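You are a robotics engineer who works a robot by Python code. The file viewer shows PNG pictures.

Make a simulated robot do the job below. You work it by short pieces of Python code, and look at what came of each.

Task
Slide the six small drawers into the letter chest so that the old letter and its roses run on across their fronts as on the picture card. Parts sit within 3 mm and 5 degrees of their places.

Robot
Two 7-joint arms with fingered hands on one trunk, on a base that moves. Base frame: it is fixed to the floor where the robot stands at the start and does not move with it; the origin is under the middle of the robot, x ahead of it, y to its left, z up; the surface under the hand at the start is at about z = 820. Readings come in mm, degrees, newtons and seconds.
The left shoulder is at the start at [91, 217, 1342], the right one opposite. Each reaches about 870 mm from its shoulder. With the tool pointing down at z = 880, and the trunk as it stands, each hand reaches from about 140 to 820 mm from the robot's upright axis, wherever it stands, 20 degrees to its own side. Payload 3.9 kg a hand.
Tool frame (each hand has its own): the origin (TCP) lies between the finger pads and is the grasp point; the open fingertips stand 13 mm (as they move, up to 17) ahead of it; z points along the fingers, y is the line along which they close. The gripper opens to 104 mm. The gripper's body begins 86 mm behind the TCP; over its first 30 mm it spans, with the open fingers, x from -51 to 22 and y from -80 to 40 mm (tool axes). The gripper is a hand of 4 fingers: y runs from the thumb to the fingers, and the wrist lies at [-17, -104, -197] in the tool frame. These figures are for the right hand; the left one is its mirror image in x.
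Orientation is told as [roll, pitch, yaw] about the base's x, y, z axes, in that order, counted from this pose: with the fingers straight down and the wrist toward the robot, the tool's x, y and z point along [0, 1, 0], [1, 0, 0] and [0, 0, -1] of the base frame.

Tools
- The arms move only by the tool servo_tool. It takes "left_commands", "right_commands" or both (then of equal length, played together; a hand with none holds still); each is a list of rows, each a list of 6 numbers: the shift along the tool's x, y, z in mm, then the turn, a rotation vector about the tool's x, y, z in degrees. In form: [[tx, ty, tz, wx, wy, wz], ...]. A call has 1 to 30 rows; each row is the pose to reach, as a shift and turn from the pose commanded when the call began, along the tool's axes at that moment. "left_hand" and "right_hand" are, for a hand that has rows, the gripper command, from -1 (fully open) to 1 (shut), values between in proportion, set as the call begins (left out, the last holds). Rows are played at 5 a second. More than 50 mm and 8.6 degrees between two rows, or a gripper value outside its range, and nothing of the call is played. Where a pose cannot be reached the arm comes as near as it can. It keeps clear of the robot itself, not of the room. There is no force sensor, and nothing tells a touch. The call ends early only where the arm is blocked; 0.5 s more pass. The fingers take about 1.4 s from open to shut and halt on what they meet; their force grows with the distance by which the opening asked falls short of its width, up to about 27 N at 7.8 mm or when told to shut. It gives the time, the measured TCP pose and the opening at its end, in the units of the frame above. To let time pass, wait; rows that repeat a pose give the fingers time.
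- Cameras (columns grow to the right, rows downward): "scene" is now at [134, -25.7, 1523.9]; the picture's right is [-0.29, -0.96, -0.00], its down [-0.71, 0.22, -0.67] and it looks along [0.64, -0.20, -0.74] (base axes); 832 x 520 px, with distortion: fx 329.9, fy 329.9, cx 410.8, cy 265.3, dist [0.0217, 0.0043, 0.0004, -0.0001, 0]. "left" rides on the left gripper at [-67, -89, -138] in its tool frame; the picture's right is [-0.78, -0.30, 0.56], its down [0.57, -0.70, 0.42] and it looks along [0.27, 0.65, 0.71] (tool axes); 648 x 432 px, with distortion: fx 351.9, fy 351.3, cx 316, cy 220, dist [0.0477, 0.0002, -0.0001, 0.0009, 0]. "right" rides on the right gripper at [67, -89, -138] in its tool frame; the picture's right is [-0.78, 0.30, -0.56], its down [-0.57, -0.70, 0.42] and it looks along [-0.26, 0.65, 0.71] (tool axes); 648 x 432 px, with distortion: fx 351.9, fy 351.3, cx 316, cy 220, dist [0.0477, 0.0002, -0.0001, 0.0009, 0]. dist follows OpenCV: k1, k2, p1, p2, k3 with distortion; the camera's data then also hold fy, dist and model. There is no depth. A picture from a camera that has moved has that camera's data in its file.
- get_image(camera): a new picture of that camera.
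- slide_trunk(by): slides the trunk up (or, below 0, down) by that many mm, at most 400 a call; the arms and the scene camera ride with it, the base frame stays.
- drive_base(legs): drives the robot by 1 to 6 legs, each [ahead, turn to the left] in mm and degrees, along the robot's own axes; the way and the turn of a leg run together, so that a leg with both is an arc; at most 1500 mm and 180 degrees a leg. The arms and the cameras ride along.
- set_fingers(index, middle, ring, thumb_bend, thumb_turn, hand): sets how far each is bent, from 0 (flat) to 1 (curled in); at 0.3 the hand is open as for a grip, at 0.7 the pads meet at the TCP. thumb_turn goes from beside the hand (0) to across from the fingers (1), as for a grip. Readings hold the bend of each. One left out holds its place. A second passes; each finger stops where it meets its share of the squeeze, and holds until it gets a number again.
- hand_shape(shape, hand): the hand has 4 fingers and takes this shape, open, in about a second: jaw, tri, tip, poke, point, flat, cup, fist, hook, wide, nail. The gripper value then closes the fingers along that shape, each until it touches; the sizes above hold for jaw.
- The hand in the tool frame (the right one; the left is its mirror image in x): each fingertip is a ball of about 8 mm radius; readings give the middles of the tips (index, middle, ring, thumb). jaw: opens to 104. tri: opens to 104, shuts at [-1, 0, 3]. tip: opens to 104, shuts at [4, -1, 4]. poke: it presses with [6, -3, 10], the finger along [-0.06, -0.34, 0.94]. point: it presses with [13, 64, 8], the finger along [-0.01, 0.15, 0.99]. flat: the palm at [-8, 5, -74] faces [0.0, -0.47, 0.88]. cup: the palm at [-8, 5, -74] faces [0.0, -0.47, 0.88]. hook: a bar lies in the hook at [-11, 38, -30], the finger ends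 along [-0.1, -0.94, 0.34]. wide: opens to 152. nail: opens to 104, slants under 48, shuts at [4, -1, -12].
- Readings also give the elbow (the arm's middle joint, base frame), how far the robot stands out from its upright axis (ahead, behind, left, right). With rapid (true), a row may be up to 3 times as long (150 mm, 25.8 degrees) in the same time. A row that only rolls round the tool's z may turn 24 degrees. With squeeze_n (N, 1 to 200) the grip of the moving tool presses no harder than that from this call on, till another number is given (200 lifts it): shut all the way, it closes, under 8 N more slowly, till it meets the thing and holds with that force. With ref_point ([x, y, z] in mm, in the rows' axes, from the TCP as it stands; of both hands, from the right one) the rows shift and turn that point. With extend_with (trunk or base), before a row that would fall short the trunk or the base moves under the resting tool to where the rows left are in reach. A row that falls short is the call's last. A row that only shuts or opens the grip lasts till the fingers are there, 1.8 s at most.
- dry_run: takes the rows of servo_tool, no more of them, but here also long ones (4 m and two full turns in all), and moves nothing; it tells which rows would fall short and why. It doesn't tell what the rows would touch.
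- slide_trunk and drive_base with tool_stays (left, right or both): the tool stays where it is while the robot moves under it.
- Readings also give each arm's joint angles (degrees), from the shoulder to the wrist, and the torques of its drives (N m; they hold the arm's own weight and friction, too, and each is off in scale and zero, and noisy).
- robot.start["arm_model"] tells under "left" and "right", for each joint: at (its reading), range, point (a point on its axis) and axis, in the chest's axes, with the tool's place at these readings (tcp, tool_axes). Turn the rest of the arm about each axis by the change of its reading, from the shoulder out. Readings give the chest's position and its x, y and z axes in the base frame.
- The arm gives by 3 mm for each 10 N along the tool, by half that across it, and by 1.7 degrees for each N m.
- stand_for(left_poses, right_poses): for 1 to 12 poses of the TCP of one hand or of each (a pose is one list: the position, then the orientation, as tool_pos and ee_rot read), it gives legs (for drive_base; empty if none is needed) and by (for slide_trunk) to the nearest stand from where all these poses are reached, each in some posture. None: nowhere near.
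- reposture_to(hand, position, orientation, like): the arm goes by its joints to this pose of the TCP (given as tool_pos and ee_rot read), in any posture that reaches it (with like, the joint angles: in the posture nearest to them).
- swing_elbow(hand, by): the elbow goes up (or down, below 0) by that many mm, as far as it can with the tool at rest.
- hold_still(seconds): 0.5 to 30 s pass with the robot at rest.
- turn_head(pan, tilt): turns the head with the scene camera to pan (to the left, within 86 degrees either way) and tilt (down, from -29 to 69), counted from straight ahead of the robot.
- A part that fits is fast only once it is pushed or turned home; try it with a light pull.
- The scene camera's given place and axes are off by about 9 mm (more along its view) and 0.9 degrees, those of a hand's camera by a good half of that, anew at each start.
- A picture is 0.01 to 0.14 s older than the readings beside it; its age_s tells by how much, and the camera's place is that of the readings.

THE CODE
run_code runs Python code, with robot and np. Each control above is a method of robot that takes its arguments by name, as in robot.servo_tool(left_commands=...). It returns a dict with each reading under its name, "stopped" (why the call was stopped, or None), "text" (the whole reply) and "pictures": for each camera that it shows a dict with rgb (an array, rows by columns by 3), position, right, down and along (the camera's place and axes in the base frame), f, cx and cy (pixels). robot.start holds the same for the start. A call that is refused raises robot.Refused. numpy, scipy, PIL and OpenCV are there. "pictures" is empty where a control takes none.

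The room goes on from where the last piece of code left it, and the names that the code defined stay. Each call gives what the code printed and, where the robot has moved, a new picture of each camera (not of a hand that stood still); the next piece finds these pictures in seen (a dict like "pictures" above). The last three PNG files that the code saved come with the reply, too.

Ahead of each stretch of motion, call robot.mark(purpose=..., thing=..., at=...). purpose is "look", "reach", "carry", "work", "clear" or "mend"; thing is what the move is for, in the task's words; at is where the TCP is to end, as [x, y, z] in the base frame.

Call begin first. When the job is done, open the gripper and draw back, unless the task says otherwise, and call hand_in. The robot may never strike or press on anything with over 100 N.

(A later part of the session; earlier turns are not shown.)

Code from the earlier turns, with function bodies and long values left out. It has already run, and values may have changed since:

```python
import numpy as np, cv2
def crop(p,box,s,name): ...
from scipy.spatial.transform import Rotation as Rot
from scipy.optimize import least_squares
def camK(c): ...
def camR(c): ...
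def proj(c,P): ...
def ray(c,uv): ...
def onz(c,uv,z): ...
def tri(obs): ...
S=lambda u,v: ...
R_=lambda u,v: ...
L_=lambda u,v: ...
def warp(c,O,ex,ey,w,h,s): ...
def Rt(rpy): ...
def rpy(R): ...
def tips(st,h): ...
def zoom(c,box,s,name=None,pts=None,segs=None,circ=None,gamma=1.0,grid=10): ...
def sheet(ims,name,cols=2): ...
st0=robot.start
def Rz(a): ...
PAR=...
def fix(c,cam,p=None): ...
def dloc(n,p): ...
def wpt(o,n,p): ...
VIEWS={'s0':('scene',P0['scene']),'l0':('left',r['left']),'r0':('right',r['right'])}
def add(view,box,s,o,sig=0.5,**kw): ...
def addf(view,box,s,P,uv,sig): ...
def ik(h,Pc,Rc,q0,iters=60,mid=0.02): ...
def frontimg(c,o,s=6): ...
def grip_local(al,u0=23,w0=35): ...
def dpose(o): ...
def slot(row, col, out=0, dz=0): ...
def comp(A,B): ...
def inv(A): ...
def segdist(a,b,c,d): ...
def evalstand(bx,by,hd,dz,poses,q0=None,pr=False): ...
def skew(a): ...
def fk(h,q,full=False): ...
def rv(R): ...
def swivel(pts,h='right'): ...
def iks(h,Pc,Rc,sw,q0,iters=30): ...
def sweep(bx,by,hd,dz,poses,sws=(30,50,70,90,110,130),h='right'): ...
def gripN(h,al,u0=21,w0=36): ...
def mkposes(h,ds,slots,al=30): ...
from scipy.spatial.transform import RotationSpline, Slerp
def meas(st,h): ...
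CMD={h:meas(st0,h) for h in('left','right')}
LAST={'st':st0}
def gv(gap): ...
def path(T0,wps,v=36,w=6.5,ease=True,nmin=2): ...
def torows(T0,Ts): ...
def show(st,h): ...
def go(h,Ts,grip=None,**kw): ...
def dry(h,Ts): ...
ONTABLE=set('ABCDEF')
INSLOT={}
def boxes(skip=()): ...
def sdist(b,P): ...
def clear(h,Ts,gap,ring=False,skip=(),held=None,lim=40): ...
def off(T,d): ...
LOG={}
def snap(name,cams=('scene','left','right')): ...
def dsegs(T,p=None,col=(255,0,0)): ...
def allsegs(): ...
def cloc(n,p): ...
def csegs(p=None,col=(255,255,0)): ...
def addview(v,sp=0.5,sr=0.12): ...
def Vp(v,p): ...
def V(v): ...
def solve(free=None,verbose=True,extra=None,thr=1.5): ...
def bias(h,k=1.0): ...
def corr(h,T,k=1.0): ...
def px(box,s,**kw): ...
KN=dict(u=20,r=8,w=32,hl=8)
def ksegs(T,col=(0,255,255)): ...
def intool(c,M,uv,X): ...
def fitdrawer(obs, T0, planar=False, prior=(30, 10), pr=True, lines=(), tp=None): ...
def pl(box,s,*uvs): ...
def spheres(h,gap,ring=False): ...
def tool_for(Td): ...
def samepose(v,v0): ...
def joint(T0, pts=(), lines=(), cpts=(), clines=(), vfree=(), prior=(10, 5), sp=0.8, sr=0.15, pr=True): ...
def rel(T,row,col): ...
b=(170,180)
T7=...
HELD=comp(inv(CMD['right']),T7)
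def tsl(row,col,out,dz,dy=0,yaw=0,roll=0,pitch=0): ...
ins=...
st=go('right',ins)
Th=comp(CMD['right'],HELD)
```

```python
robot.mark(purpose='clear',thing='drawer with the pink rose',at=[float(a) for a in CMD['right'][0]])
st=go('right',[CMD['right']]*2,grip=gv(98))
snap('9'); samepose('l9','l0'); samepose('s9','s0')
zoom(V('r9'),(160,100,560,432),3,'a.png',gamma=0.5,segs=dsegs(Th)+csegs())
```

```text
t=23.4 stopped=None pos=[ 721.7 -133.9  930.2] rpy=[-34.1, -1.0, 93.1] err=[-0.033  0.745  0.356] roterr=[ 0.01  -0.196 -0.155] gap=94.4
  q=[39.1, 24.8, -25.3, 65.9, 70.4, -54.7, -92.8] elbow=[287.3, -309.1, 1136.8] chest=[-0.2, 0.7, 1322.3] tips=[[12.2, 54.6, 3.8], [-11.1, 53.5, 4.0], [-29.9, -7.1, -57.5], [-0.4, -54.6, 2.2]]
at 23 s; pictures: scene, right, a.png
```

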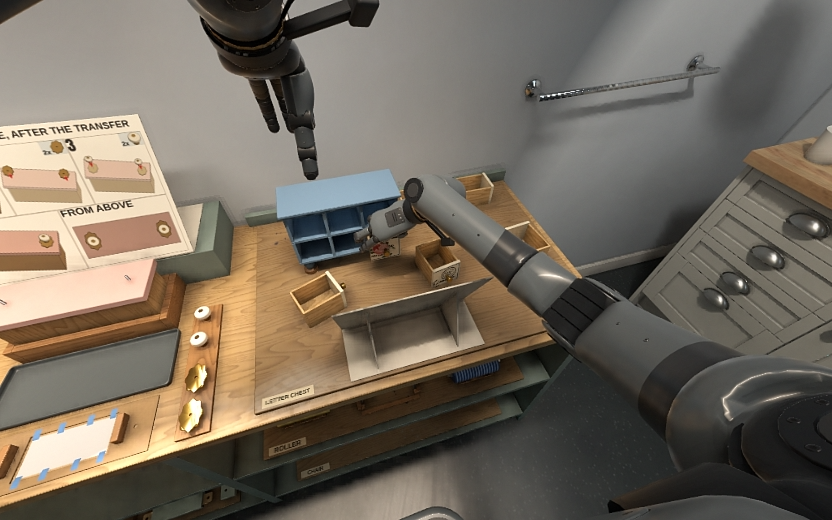

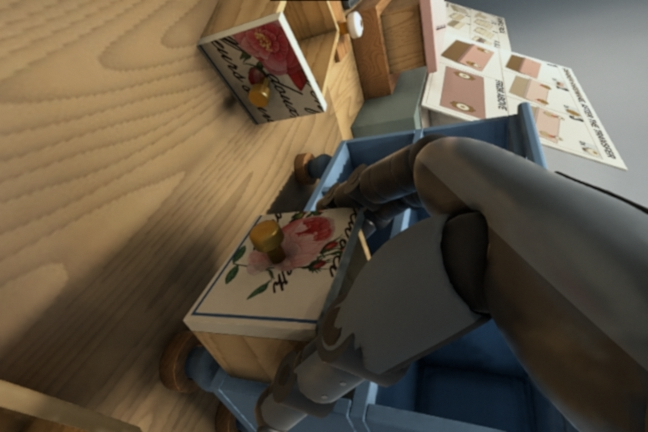

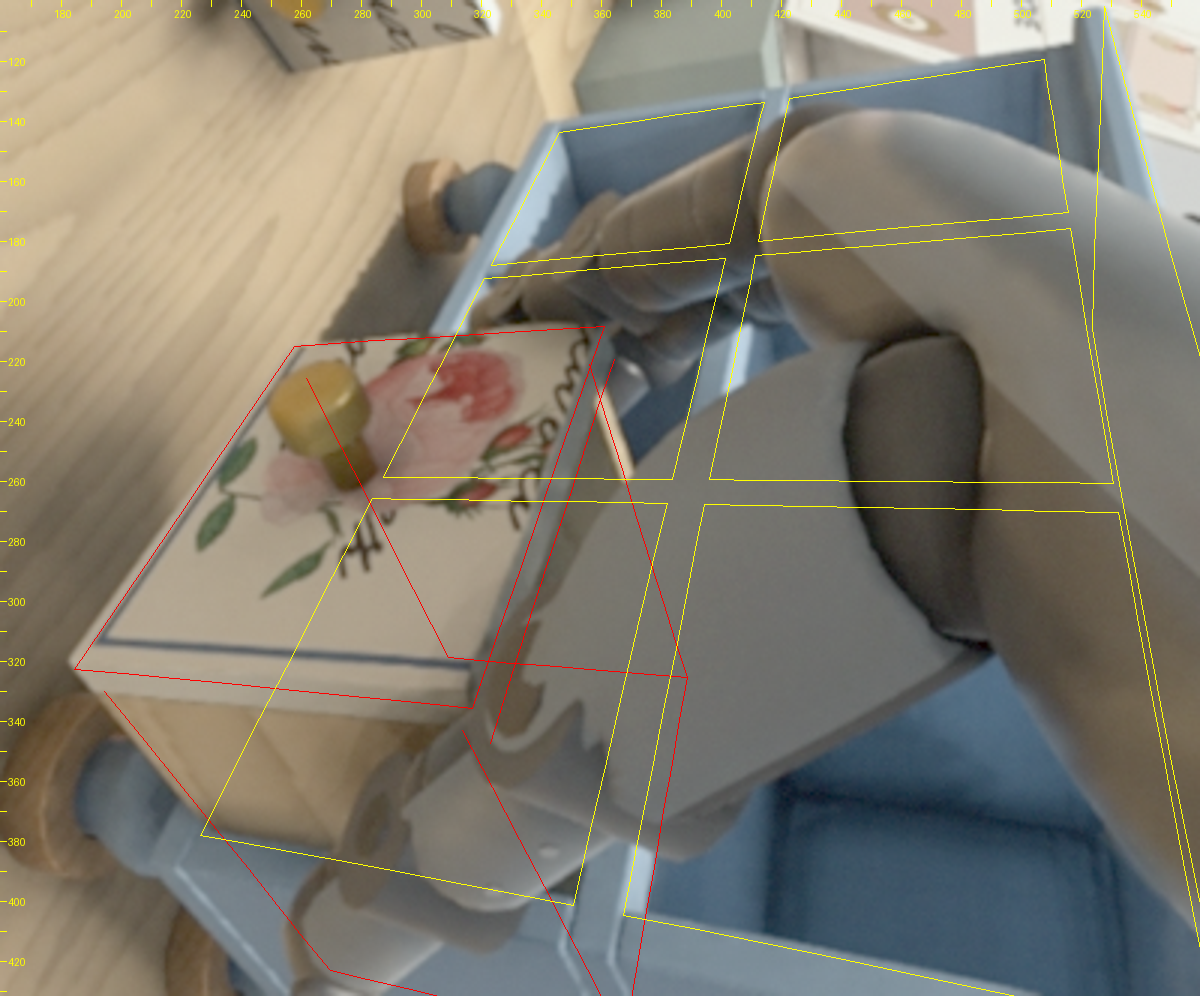

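```python
def inslot(c,uv,row,col,axis,val):
    S=slot(row,col); o=S[1].T@(c['position']-S[0]); d=S[1].T@ray(c,uv); return o+d*(val-o[axis])/d[axis]
print(inslot(V('r9'),(421,362),1,2,1,38.65),inslot(V('r9'),(421,362),1,2,2,0),inslot(V('r9'),(527,378),1,2,1,38.65))
TIP={'right':np.array([-11,56,4.]),'left':np.array([11,56,4.])}
def pushpose(h,row,col,out,dz=0,al=35,be=15,yaw=0,dy=0):
    # middle fingertip against the knob of a drawer that sticks out by 'out'
    S=slot(row,col); s=1 if h=='right' else -1
    R=S[1]@Rz(s*yaw)@Rot.from_euler('x',-s*be,degrees=True).as_matrix()@gripN(h,al)[1]
    tip=S[0]+S[1]@np.array([-out-KN['u']-7.5,dy,KN['w']+dz])
    return tip-R@TIP[h],R
c0=CMD['right']; Rc=Rz(PAR['cth'])
p1=pushpose('right',0,2,52,-3)
mid=pushpose('right',0,2,56,2,dy=38,be=8)
wps=[off(c0,Rc@[-3,-3.5,4]),off(c0,Rc@[-32,-4,9]),mid,p1]
pth=path(c0,wps,v=18,w=4)
_boxes=boxes
EXTRA={}
def boxes(skip=()):
    B=_boxes(skip); B.update(EXTRA); return B
def setloose(T):
    EXTRA.clear()
    if T is not None: EXTRA['dr']=(T[0],T[1],[0,-38,0],[98,38,64]); EXTRA['drknob']=(T[0],T[1],[-18.2,-7.7,24.3],[0,7.7,39.7])
setloose(slot(0,2,44))
clear('right',pth,96,lim=40); print(len(pth)); 
for T in pth: print(np.round((T[0]+T[1]@TIP['right']-slot(0,2)[0])@Rc),end=' ')
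setloose(None); clear('right',[pushpose('right',0,2,o) for o in(44,20,0)],96); print(p1[0],rpy(p1[1]), p1[0]+p1[1]@[0,-56,2])
dry('right',pth+[pushpose('right',0,2,0)]);
```

```text
[97.842 38.65   1.14 ] [103.9    42.084   0.   ] [98.979 38.65  65.584]
clearance {'chest': (6.7, 'ringc', 0), 'top': (22.0, 'ringc', 0), 'card': (11.1, 'cam', 6), 'A': (24.7, 'th', 6), 'dr': (2.4, 'idx', 0), 'drknob': (7.5, 'mid', 9)}
10
[-18.  55.  54.] [-31.  55.  57.] [-46.  54.  58.] [-60.  52.  52.] [-72.  48.  44.] [-81.  41.  36.] [-81.  30.  32.] [-80.  14.  30.] [-78.   4.  29.] [-78.   0.  29.] clearance {'chest': (17.7, 'mid', 2), 'card': (26.8, 'cam', 0), 'A': (33.5, 'th', 2)}
[ 651.673 -188.997  924.974] [-35.     15.     88.184] [ 651.093 -243.522  937.886]
every row is in reach
right fingertips at the last pose, as now bent (base frame): [[698.0, -140.0, 904.0], [717.0, -139.0, 918.0], [696.0, -180.0, 993.0], [704.0, -244.0, 940.0]]
at 23 s; pictures: scene
```

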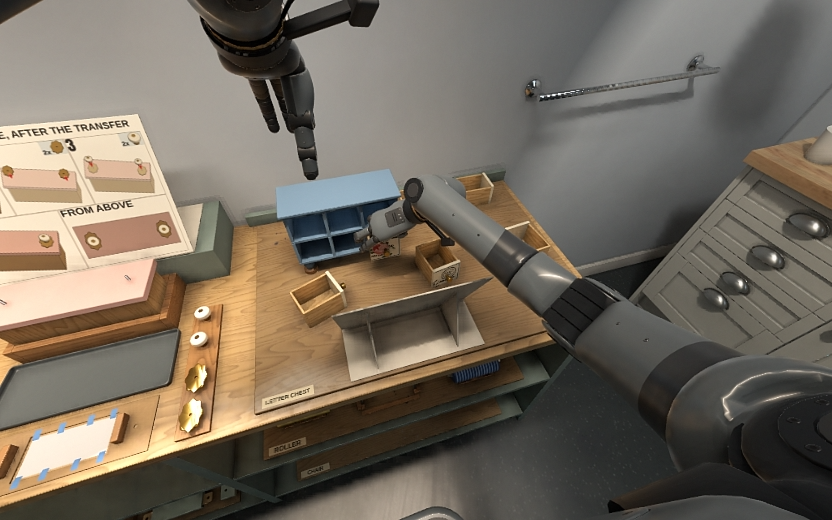

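```python
def chestT(st): 
    return np.array(st['chest position'],float),np.array(st['chest axes'],float).T
def armcheck(h,Ts,sw=None,C=None,q=None,step=2,pr=True):
    st=LAST['st']; C=C or chestT(st); q=np.array(st[h+'_joint angles'] if q is None else q,float)
    sw=sw if sw is not None else swivel(fk(h,q,True)[2],h); B=boxes(); best={}; mm=[]
    for i in list(range(0,len(Ts)-1,step))+[len(Ts)-1]:
        q,e,m,pts=iks(h,*comp(inv(C),Ts[i]),sw,q); W=pts@C[1].T+C[0]; mm.append(round(m) if e<1 else 'X')
        P=np.vstack([W[3]+np.linspace(0,1,15)[:,None]*(W[5]-W[3]),W[1]+np.linspace(0,1,8)[:,None]*(W[3]-W[1])])
        for k in('card','top','table','wall'):
            d=sdist(B[k],P).min()-48
            if k not in best or d<best[k][0]: best[k]=(round(float(d)),i)
    if pr: print('arm: swivel',round(sw),'margins',mm,'clear',{k:v for k,v in best.items() if v[0]<80},'q',np.round(q))
    return q
kw=dict(al=30,be=15,yaw=6)
p1=pushpose('right',0,2,51,-3,**kw)
mid=pushpose('right',0,2,52,5,dy=36,al=30,be=9,yaw=6)
wps=[off(c0,Rc@[-3,-3.5,4]),(c0[0]+Rc@[-32,-4,9],Slerp([0,1],Rot.from_matrix([c0[1],mid[1]]))(0.5).as_matrix()),mid,p1]
pth=path(c0,wps,v=18,w=4)
setloose(slot(0,2,44)); clear('right',pth,96,lim=40); armcheck('right',pth)
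setloose(None); clear('right',[pushpose('right',0,2,o,**kw) for o in(44,20,0)],96)
robot.mark(purpose='reach',thing='knob of the pink-rose drawer',at=[float(a) for a in p1[0]])
st=go('right',pth)
snap('10'); samepose('l10','l0'); samepose('s10','s0')
zoom(V('r10'),(200,100,500,400),4,'a.png',gamma=0.5,segs=dsegs(slot(0,2,44))+ksegs(slot(0,2,44))+csegs(),circ=tips(st,'right'))
zoom(V('l10'),(440,170,600,310),6,'c.png',gamma=0.6,segs=dsegs(slot(0,2,44))+ksegs(slot(0,2,44)),circ=tips(st,'right'))
```

```text
clearance {'chest': (6.5, 'ringc', 0), 'top': (21.9, 'ringc', 0), 'A': (28.5, 'th', 5), 'dr': (2.4, 'idx', 0), 'drknob': (6.5, 'mid', 8)}
arm: swivel 38 margins [48, 50, 51, 49, 48] clear {'card': (41, 4)} q [ 28.  29. -25.  85.  52. -67. -82.]
clearance {'chest': (12.2, 'ringc', 2), 'top': (32.6, 'palm', 2), 'A': (34.4, 'th', 1)}
t=25.6 stopped=None pos=[ 657.8 -188.9  926.6] rpy=[-30.0, 15.0, 94.2] err=[-0.401  0.952  0.663] roterr=[-0.    -0.     0.016] gap=94.0
  q=[30.2, 34.5, -30.6, 86.1, 56.1, -62.9, -78.8] elbow=[244.9, -360.9, 1125.7] chest=[0.7, -0.5, 1322.2] tips=[[12.6, 55.8, 3.5], [-10.8, 55.3, 4.3], [-30.1, -7.7, -53.3], [0.3, -56.5, 2.6]]
at 26 s; pictures: scene, right, a.png, c.png
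```

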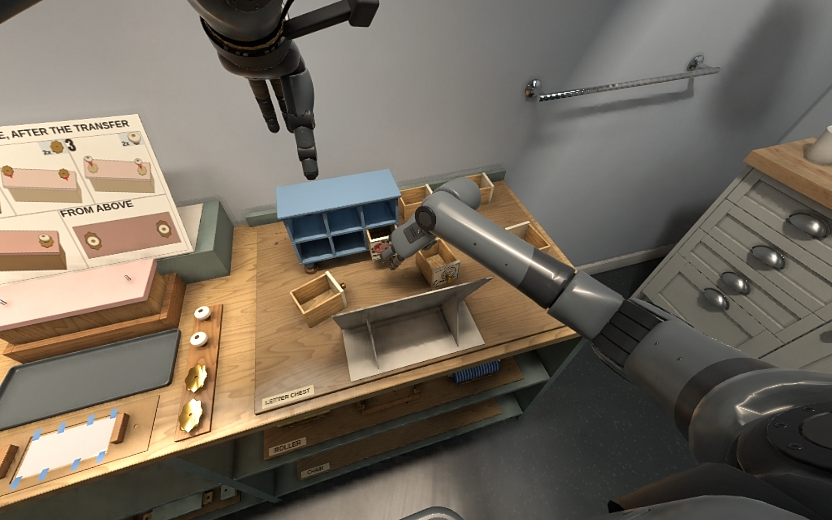

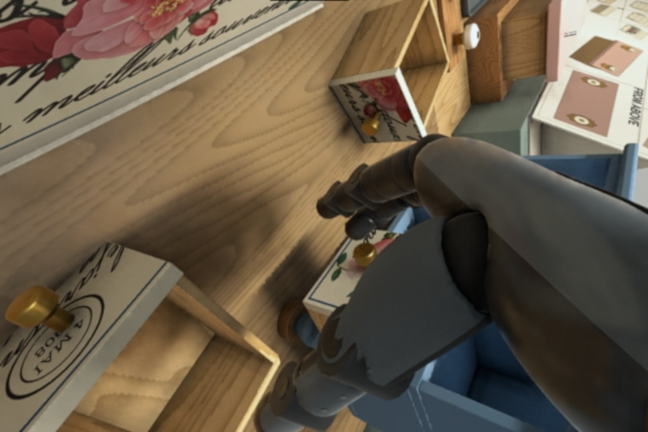

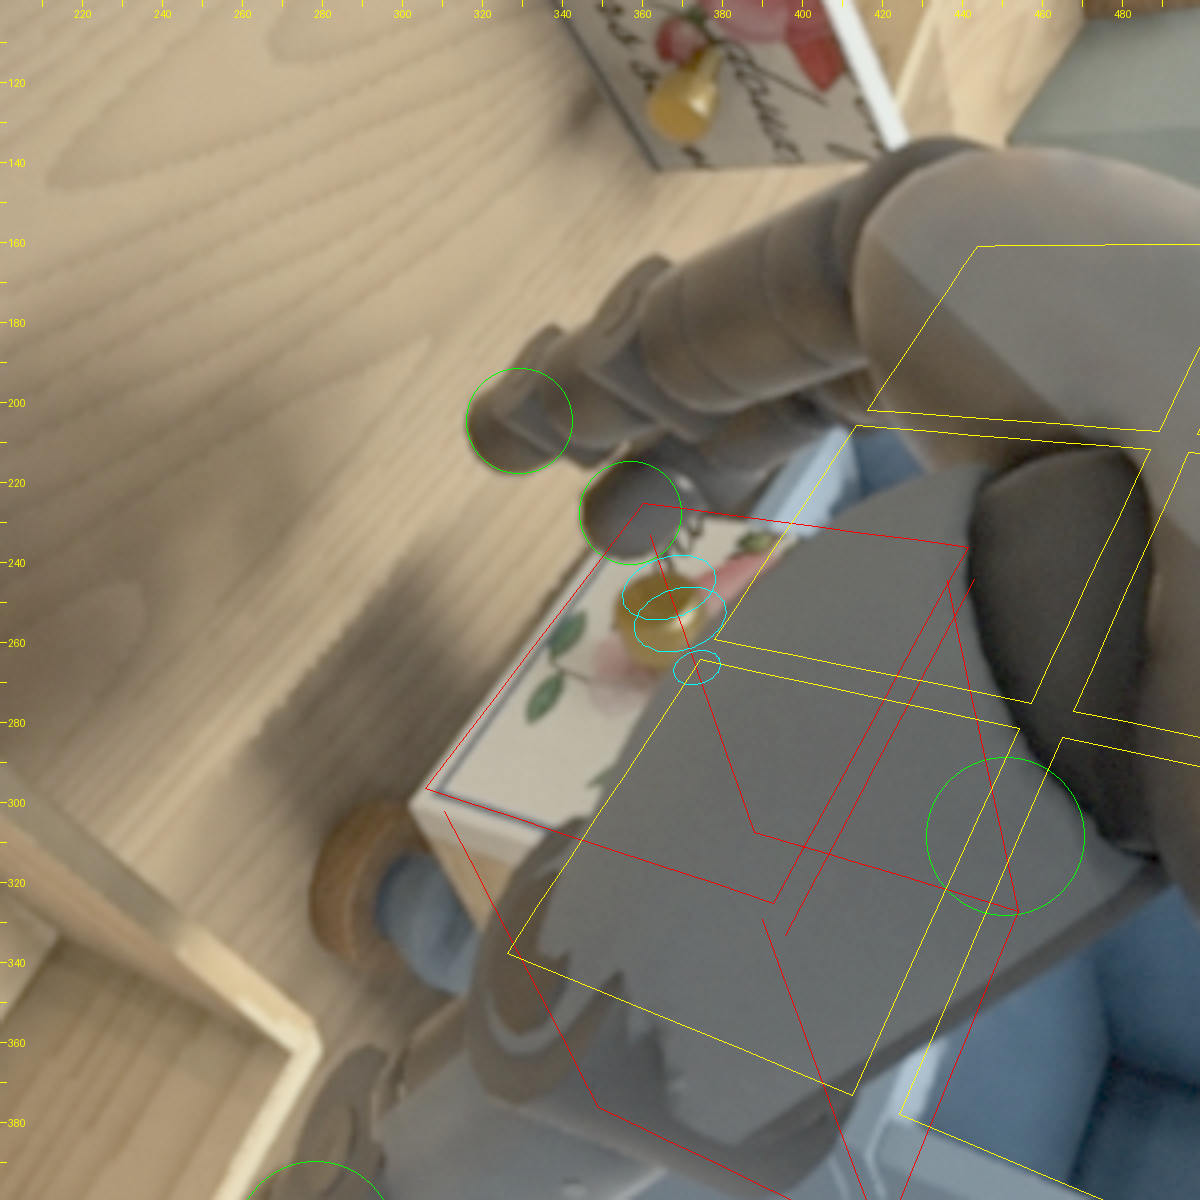

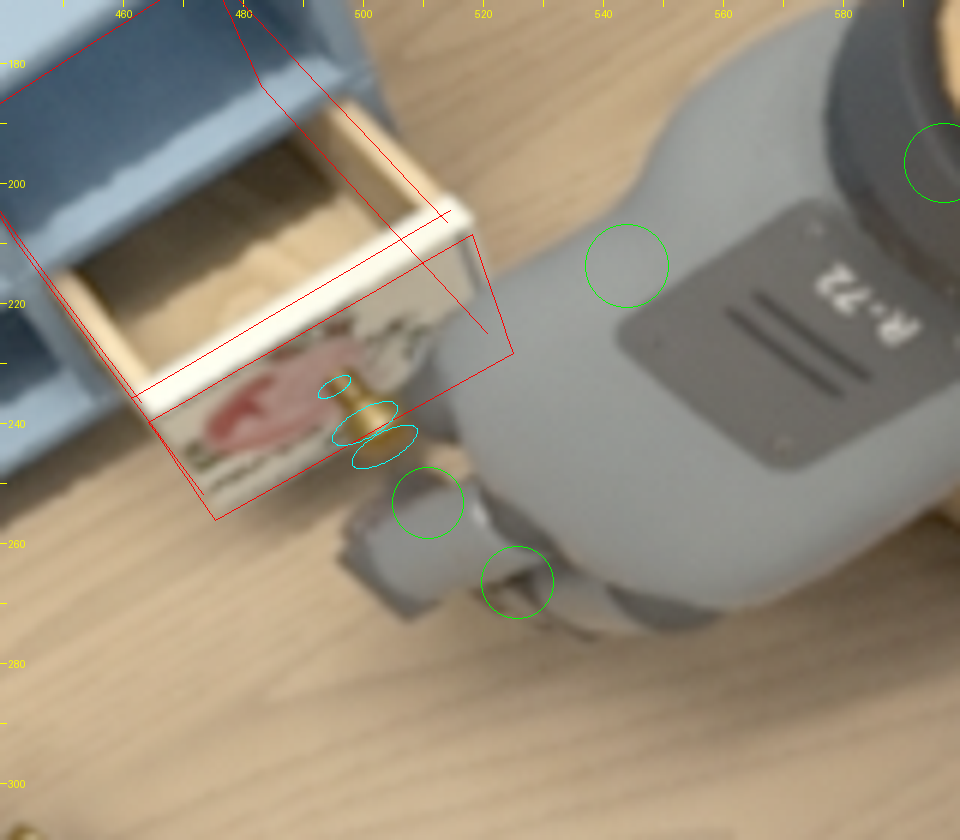

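```python
ph=[pushpose('right',0,2,o,dz,dy=-0.5,**kw) for o,dz in((46,-3),(39,-2),(29,-1),(19,-0.5),(11,-0.5),(5,-0.5),(1.5,-0.5),(-0.7,-0.5))]
robot.mark(purpose='work',thing='push the pink-rose drawer home',at=[float(a) for a in ph[-1][0]])
st=go('right',ph)
snap('11'); samepose('l11','l0'); samepose('s11','s0')
zoom(V('r11'),(260,160,440,380),5,'a.png',gamma=0.5,segs=ksegs(slot(0,2,0)),circ=tips(st,'right'))
zoom(V('l11'),(420,150,540,270),8,'c.png',gamma=0.6)
print(st['right_joint torques'],LOG['10']['right_joint torques'])
```

```text
t=27.5 stopped=None pos=[ 710.5 -191.6  928.2] rpy=[-29.9, 14.9, 94.3] err=[ 0.641  0.39  -0.237] roterr=[0.093 0.104 0.09 ] gap=93.7
  q=[40.5, 30.0, -31.6, 69.2, 60.4, -61.4, -85.9] elbow=[288.2, -326.9, 1151.4] chest=[0.2, -0.4, 1322.2] tips=[[12.6, 55.8, 3.5], [-11.0, 57.3, 4.2], [-30.1, -7.7, -53.3], [0.3, -56.5, 2.6]]
[18.66, 5.47, 7.02, 5.72, -0.54, 0.82, -0.01] [15.66, 5.98, 7.03, 5.92, -0.54, 0.31, 0.02]
at 27 s; pictures: scene, right, a.png, c.png
```

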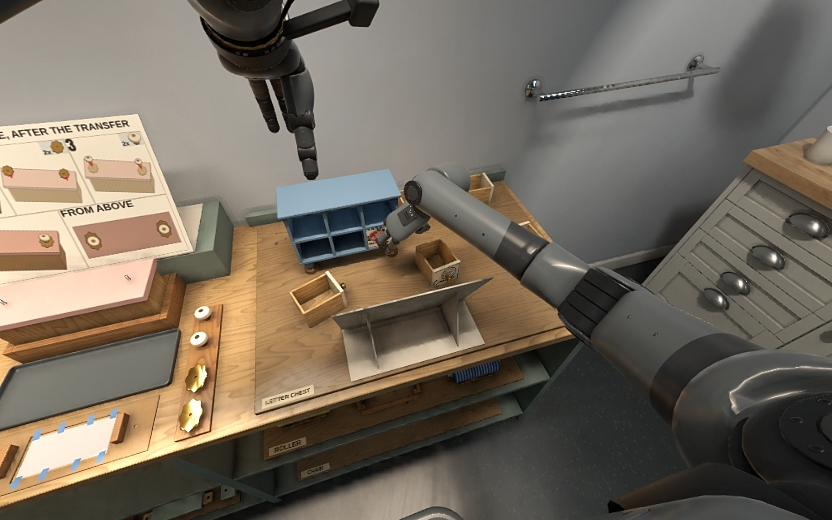

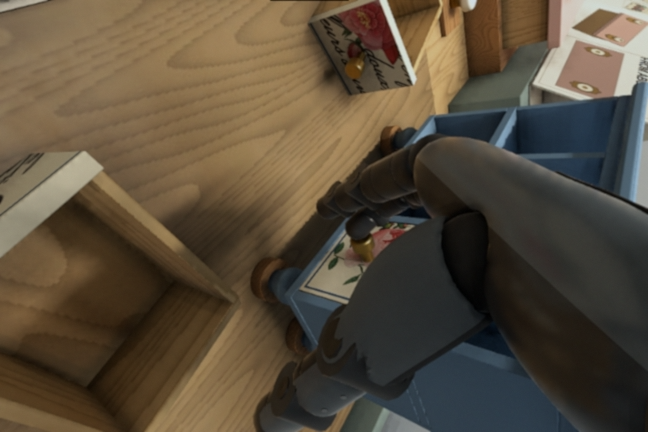

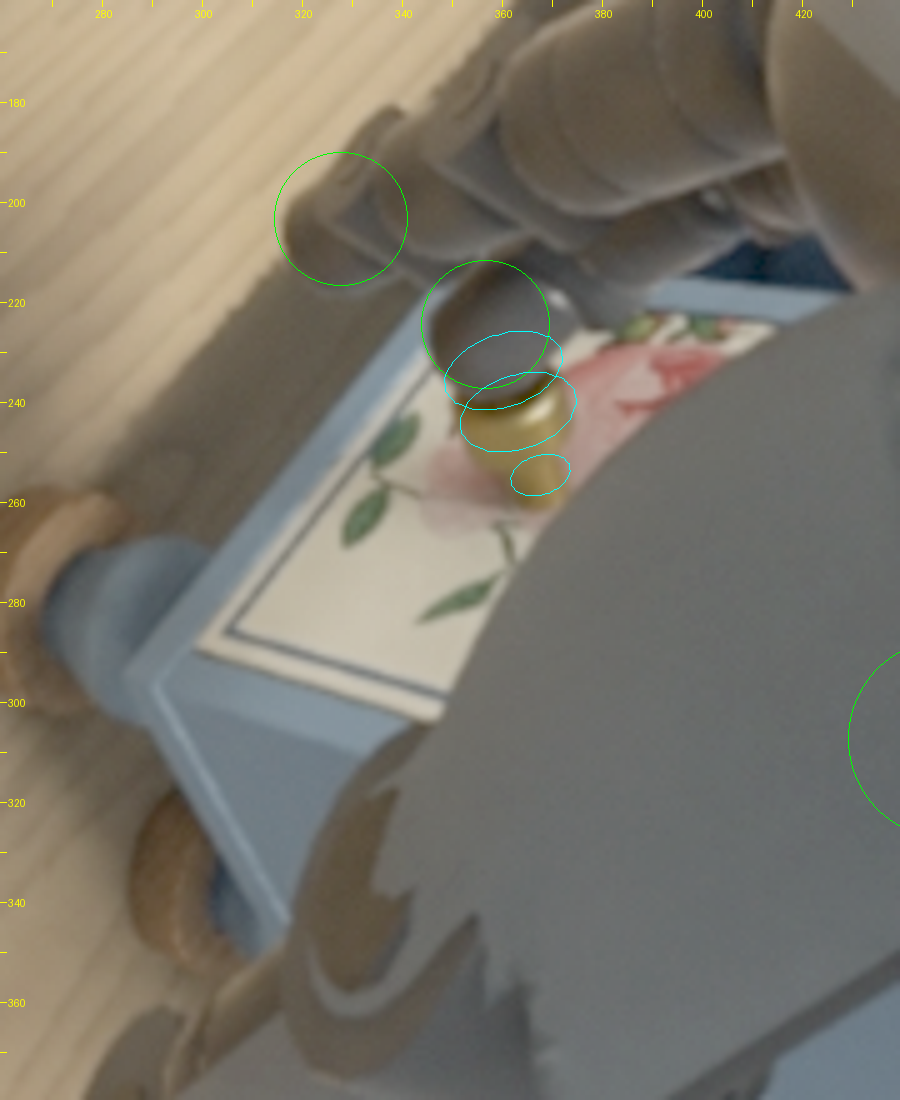

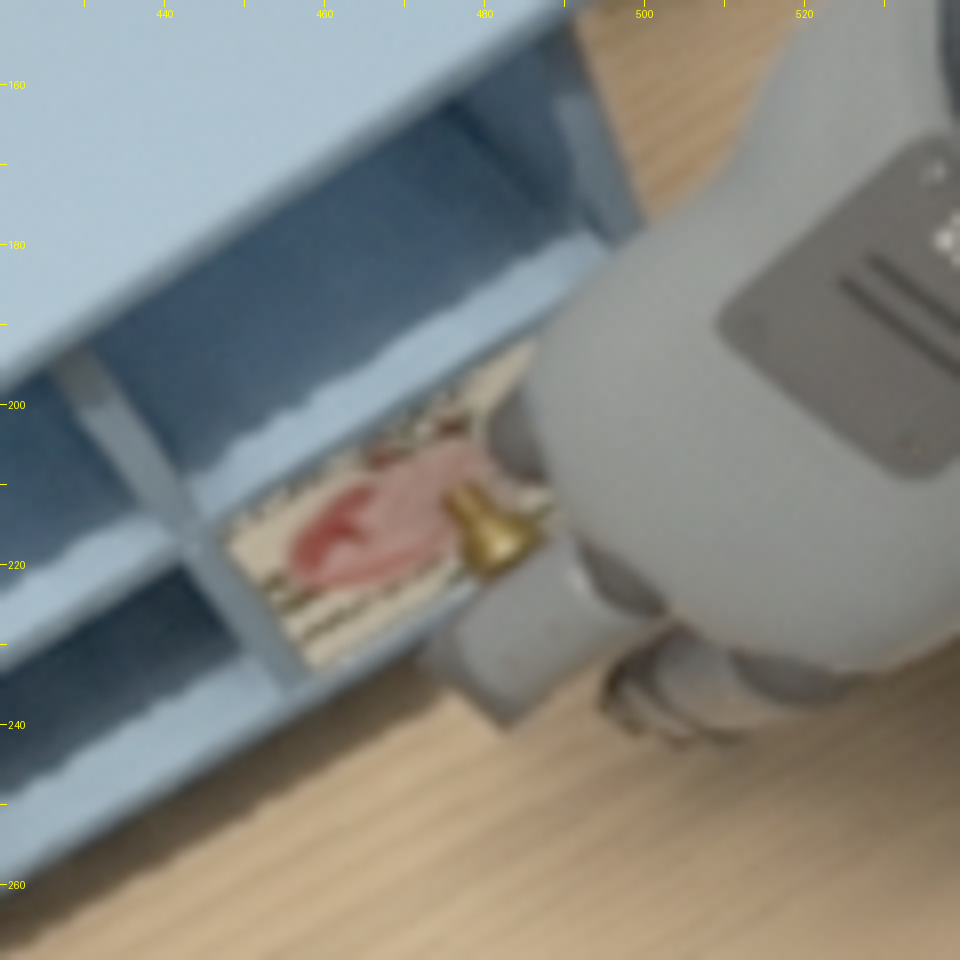

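```python
INSLOT['B']=(0,2)
GR=gripN('right',30,21.5,47); GR=off(GR,[0,-2,0])
TA=comp(dpose('A'),GR); preA=comp(dpose('A'),off(GR,[-8,0,34]))
c0=CMD['right']
pth=path(c0,[off(c0,Rc@[-22,-2,3]),(preA[0]+[22,22,10],Slerp([0,1],Rot.from_matrix([c0[1],preA[1]]))(0.7).as_matrix()),preA],v=24)
clear('right',pth+path(preA,[TA]),96,lim=40); armcheck('right',pth+[TA])
robot.mark(purpose='reach',thing='drawer with the postmark',at=[float(a) for a in TA[0]])
st=go('right',pth,grip=gv(98))
snap('12',('scene','right'))
zoom(V('r12'),(0,0,648,432),2,'a.png',gamma=0.6,segs=allsegs(),circ=tips(st,'right'))
```

```text
clearance {'chest': (20.1, 'ringc', 0), 'top': (39.2, 'ringc', 0), 'table': (30.0, 'idx', 10), 'A': (3.9, 'idx', 10), 'Aknob': (35.4, 'idx', 10), 'Bknob': (3.7, 'mid', 0)}
arm: swivel 45 margins [53, 51, 49, 47, 49] clear {'card': (53, 2)} q [  24.   35.  -16.   74.   80.  -66. -107.]
t=29.3 stopped=None pos=[ 626.1 -266.7  915.4] rpy=[-29.9, 0.0, 98.5] err=[ 1.19  -1.63  -0.105] roterr=[-0.015  0.099  0.099] gap=93.6
  q=[22.5, 40.5, -16.5, 81.8, 82.4, -66.6, -101.9] elbow=[207.7, -393.6, 1127.3] chest=[0.8, -0.5, 1322.2] tips=[[12.6, 55.8, 3.5], [-11.0, 57.3, 4.2], [-30.1, -7.7, -53.3], [0.0, -57.8, 1.4]]
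at 29 s; pictures: scene, right, a.png
```

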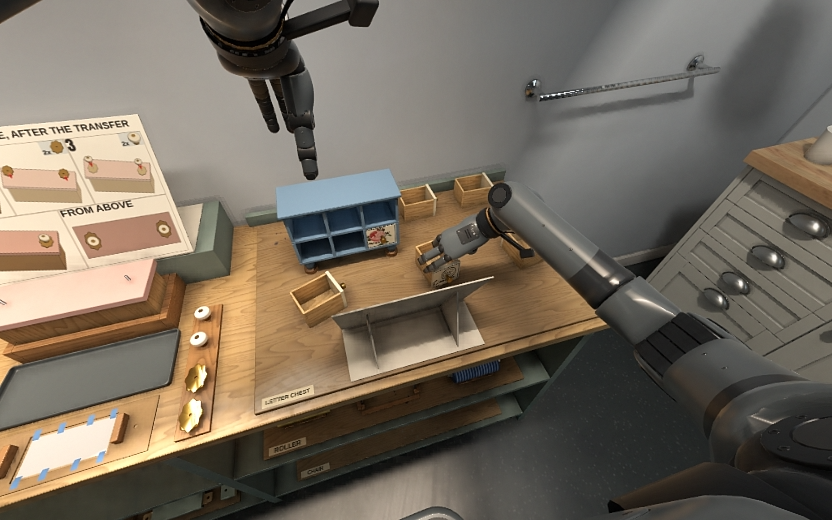

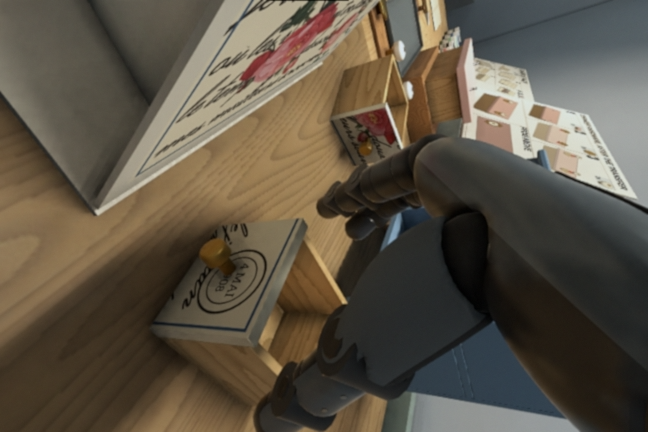

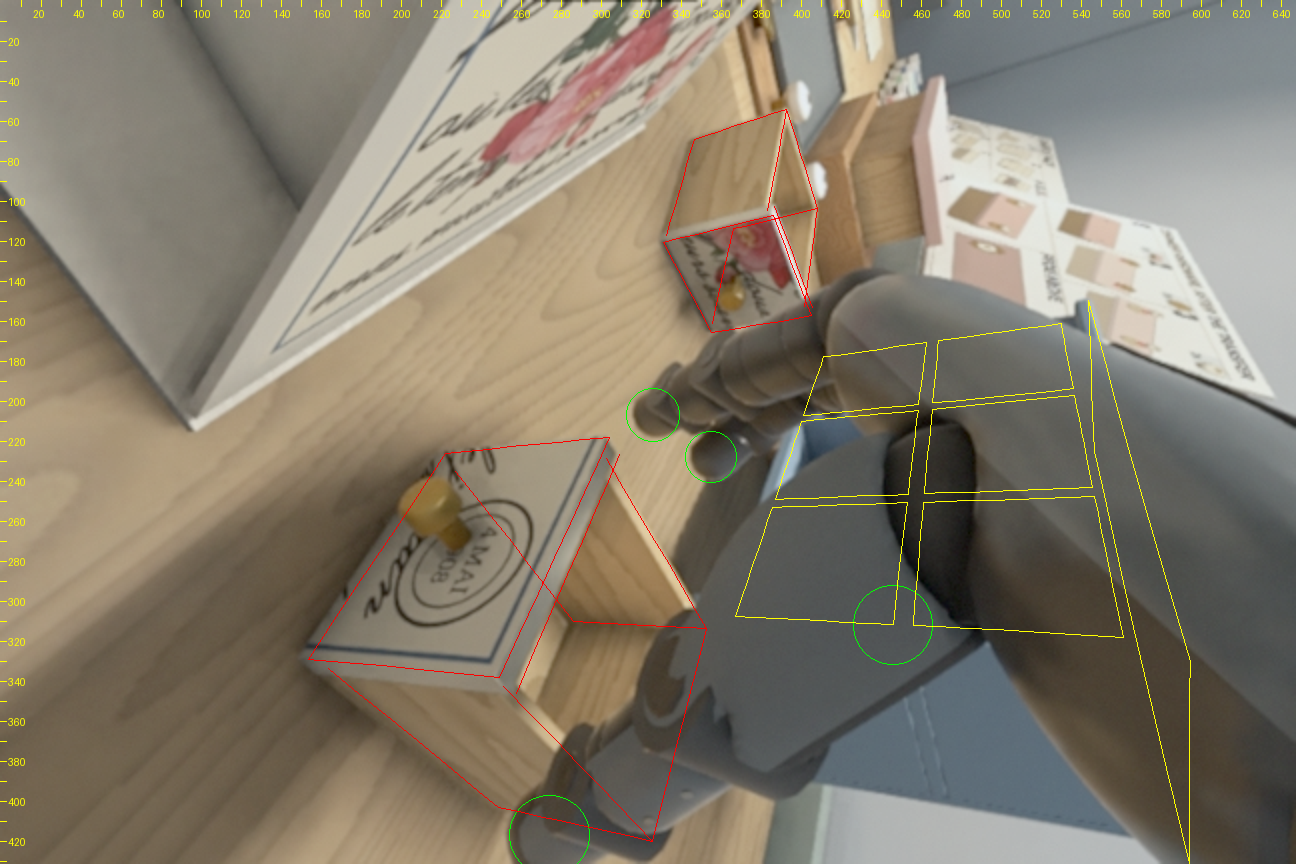

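```python
def moved(v,v0,T,box_pts=('fTL','fTR','fBL','fBR')):
    # compare the drawer's front in two views, unwarped
    def im(v):
        O=T[0]+T[1]@dloc('fTL',PAR); g=warp(V(v),O,-T[1][:,1],-T[1][:,2],76,64,1).astype(np.float32).mean(2); g=cv2.GaussianBlur(g,(0,0),2); return (g-g.mean())/g.std()
    return float((im(v)*im(v0)).mean())
st=go('right',path(CMD['right'],[corr('right',TA,0.5)],v=16))
snap('13',('scene','right')); cc=moved('r13','r12',dpose('A')); print('match',cc)
if cc>0.6:
    st=go('right',[CMD['right']]*4,grip=1,squeeze_n=15)
    snap('14',('scene','right'))
    print('in drawer frame',(tips(st,'right')-dpose('A')[0])@dpose('A')[1], st['right_bend'])
    zoom(V('r14'),(170,180,420,432),4,'a.png',gamma=0.5,segs=dsegs(dpose('A')))
```

```text
t=30.8 stopped=None pos=[ 633.2 -263.   881.2] rpy=[-29.9, 0.1, 98.5] err=[ 0.971  0.086 -0.358] roterr=[-0.121  0.134  0.148] gap=93.6
  q=[24.5, 37.3, -18.1, 74.3, 82.2, -64.6, -106.9] elbow=[218.1, -381.6, 1123.3] chest=[0.7, -0.5, 1322.2] tips=[[12.6, 55.8, 3.5], [-11.0, 57.3, 4.2], [-30.1, -7.7, -53.3], [0.0, -57.8, 1.4]]
match 0.8465322256088257
t=32.8 stopped=None pos=[ 633.5 -263.4  881.3] rpy=[-29.9, 0.0, 98.5] err=[ 1.271 -0.314 -0.258] roterr=[-0.022  0.148  0.148] gap=71.2
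  q=[24.5, 37.3, -18.1, 74.2, 82.2, -64.6, -107.0] elbow=[216.4, -379.2, 1124.2] chest=[0.8, -0.6, 1322.2] tips=[[11.9, 43.9, 3.6], [-11.6, 44.4, 4.1], [-29.7, -6.9, -60.9], [0.0, -43.1, 2.5]]
in drawer frame [[ 13.645  42.282  37.742]
 [ 34.265  42.818  49.023]
 [ 17.643  -8.511 114.394]
 [ 23.562 -44.701  44.628]] [0.42, 0.42, 1.0, 0.43, 0.99]
at 33 s; pictures: scene, right, a.png
```

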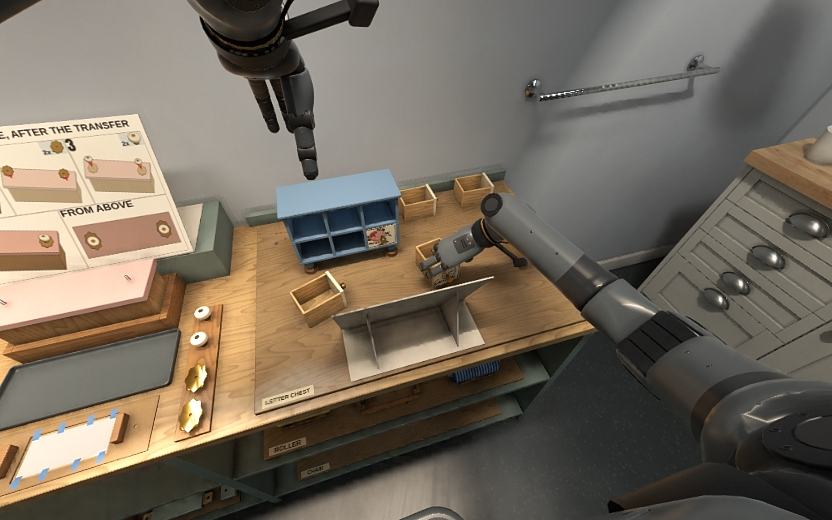

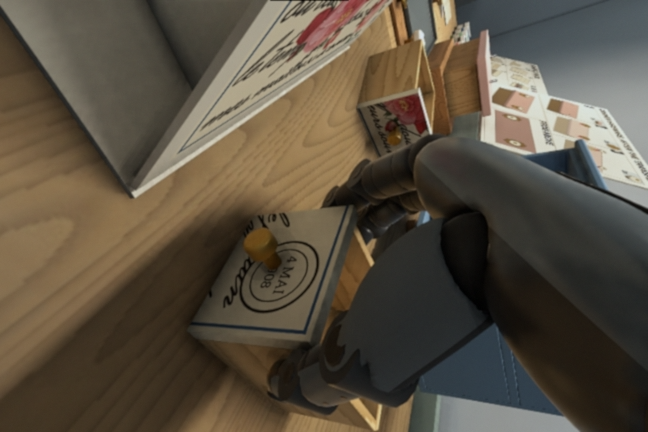

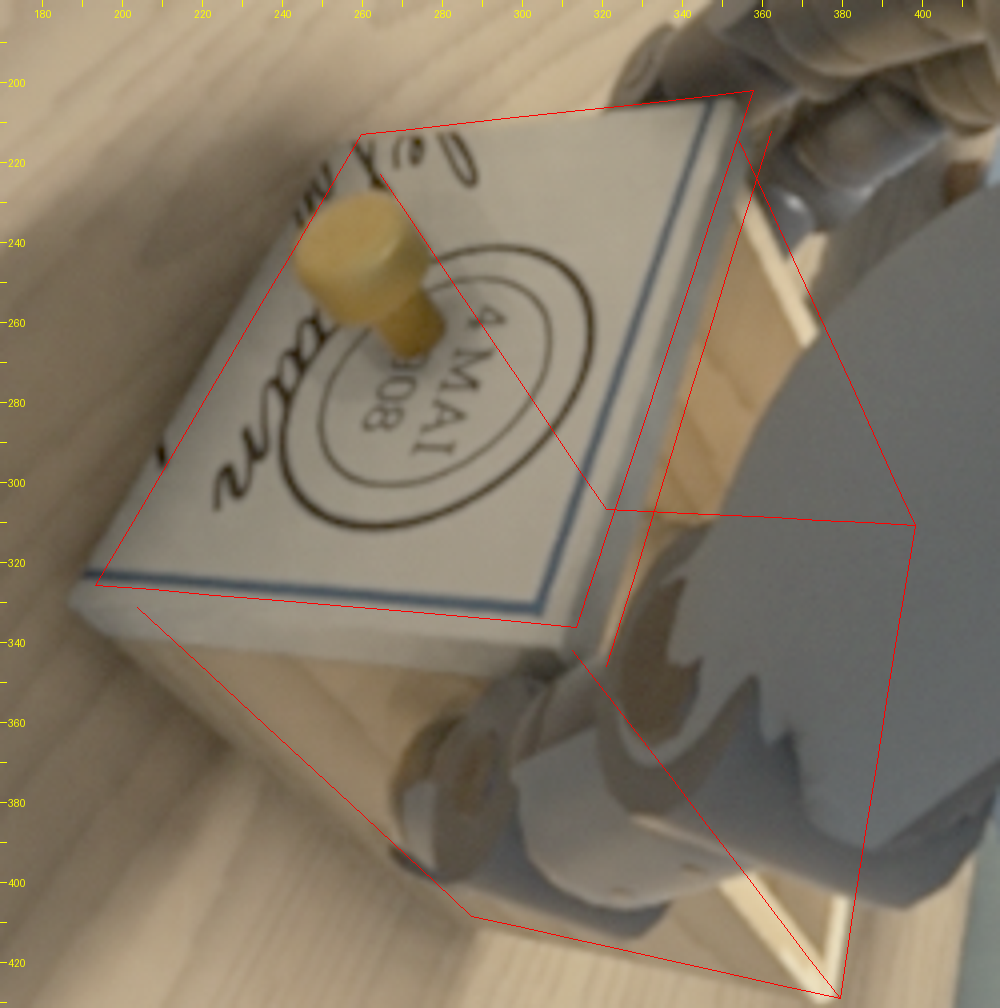

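```python
d14=px((170,180),4,fTL=(742,93),fTR=(563,647),fBR=(68,600),gBR=(110,637),fBL=(358,135))
TAf=fitdrawer([('r14',d14)],dpose('A'),planar=True,lines=[('r14','bTL','bTR',pl((170,180),4,(851,900),(839,995)))])
HELD=comp(inv(CMD['right']),TAf)
ONTABLE.discard('A'); c0=CMD['right']
pre=tsl(1,2,106,3.5)
pth=path(c0,[off(c0,[2,2,35]),tool_for((np.array([626,-222,940.]),Rz(3))),pre],v=28)
clear('right',pth,73,held=HELD,lim=45); armcheck('right',pth)
robot.mark(purpose='carry',thing='drawer with the postmark',at=[float(a) for a in tsl(1,2,44,0.7)[0]])
st=go('right',pth)
snap('15'); samepose('l15','l0'); samepose('s15','s0')
Th=comp(CMD['right'],HELD)
zoom(V('r15'),(170,180,450,432),4.5,'a.png',gamma=0.5,segs=dsegs(Th)+csegs())
zoom(V('l15'),(420,140,540,260),8,'c.png',gamma=0.6,segs=dsegs(Th)+csegs())
zoom(V('s15'),(340,180,440,280),9,'b.png',gamma=0.6,segs=dsegs(Th)+csegs())
```

```text
fit [ 609.751 -268.276  834.505] [0.    0.    8.778] sd [0.214 0.185 0.299] 
  res [ 0.3  0.1 -0.8  0.1  1.2  0.2  0.2 -0.9 -3.   0.7 -0.  -0.6]
clearance {'chest': (7.9, 'held', 9), 'top': (9.9, 'held', 9), 'table': (11.6, 'held', 0), 'Bknob': (29.9, 'held', 6)}
arm: swivel 48 margins [50, 49, 50, 50, 48, 48] clear {'card': (63, 0)} q [ 32.  38. -29.  96.  64. -59. -63.]
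t=35.3 stopped=None pos=[ 659.8 -132.3 1009.3] rpy=[-30.0, 0.0, 87.8] err=[0.325 0.34  0.643] roterr=[0.002 0.05  0.041] gap=71.1
  q=[30.8, 34.0, -25.3, 95.0, 61.1, -62.7, -65.5] elbow=[245.7, -357.3, 1127.9] chest=[1.0, -0.5, 1322.2] tips=[[11.9, 43.9, 3.6], [-11.6, 44.4, 4.1], [-30.2, -5.6, -63.9], [0.0, -43.1, 2.5]]
at 35 s; pictures: scene, right, a.png, c.png, b.png
```

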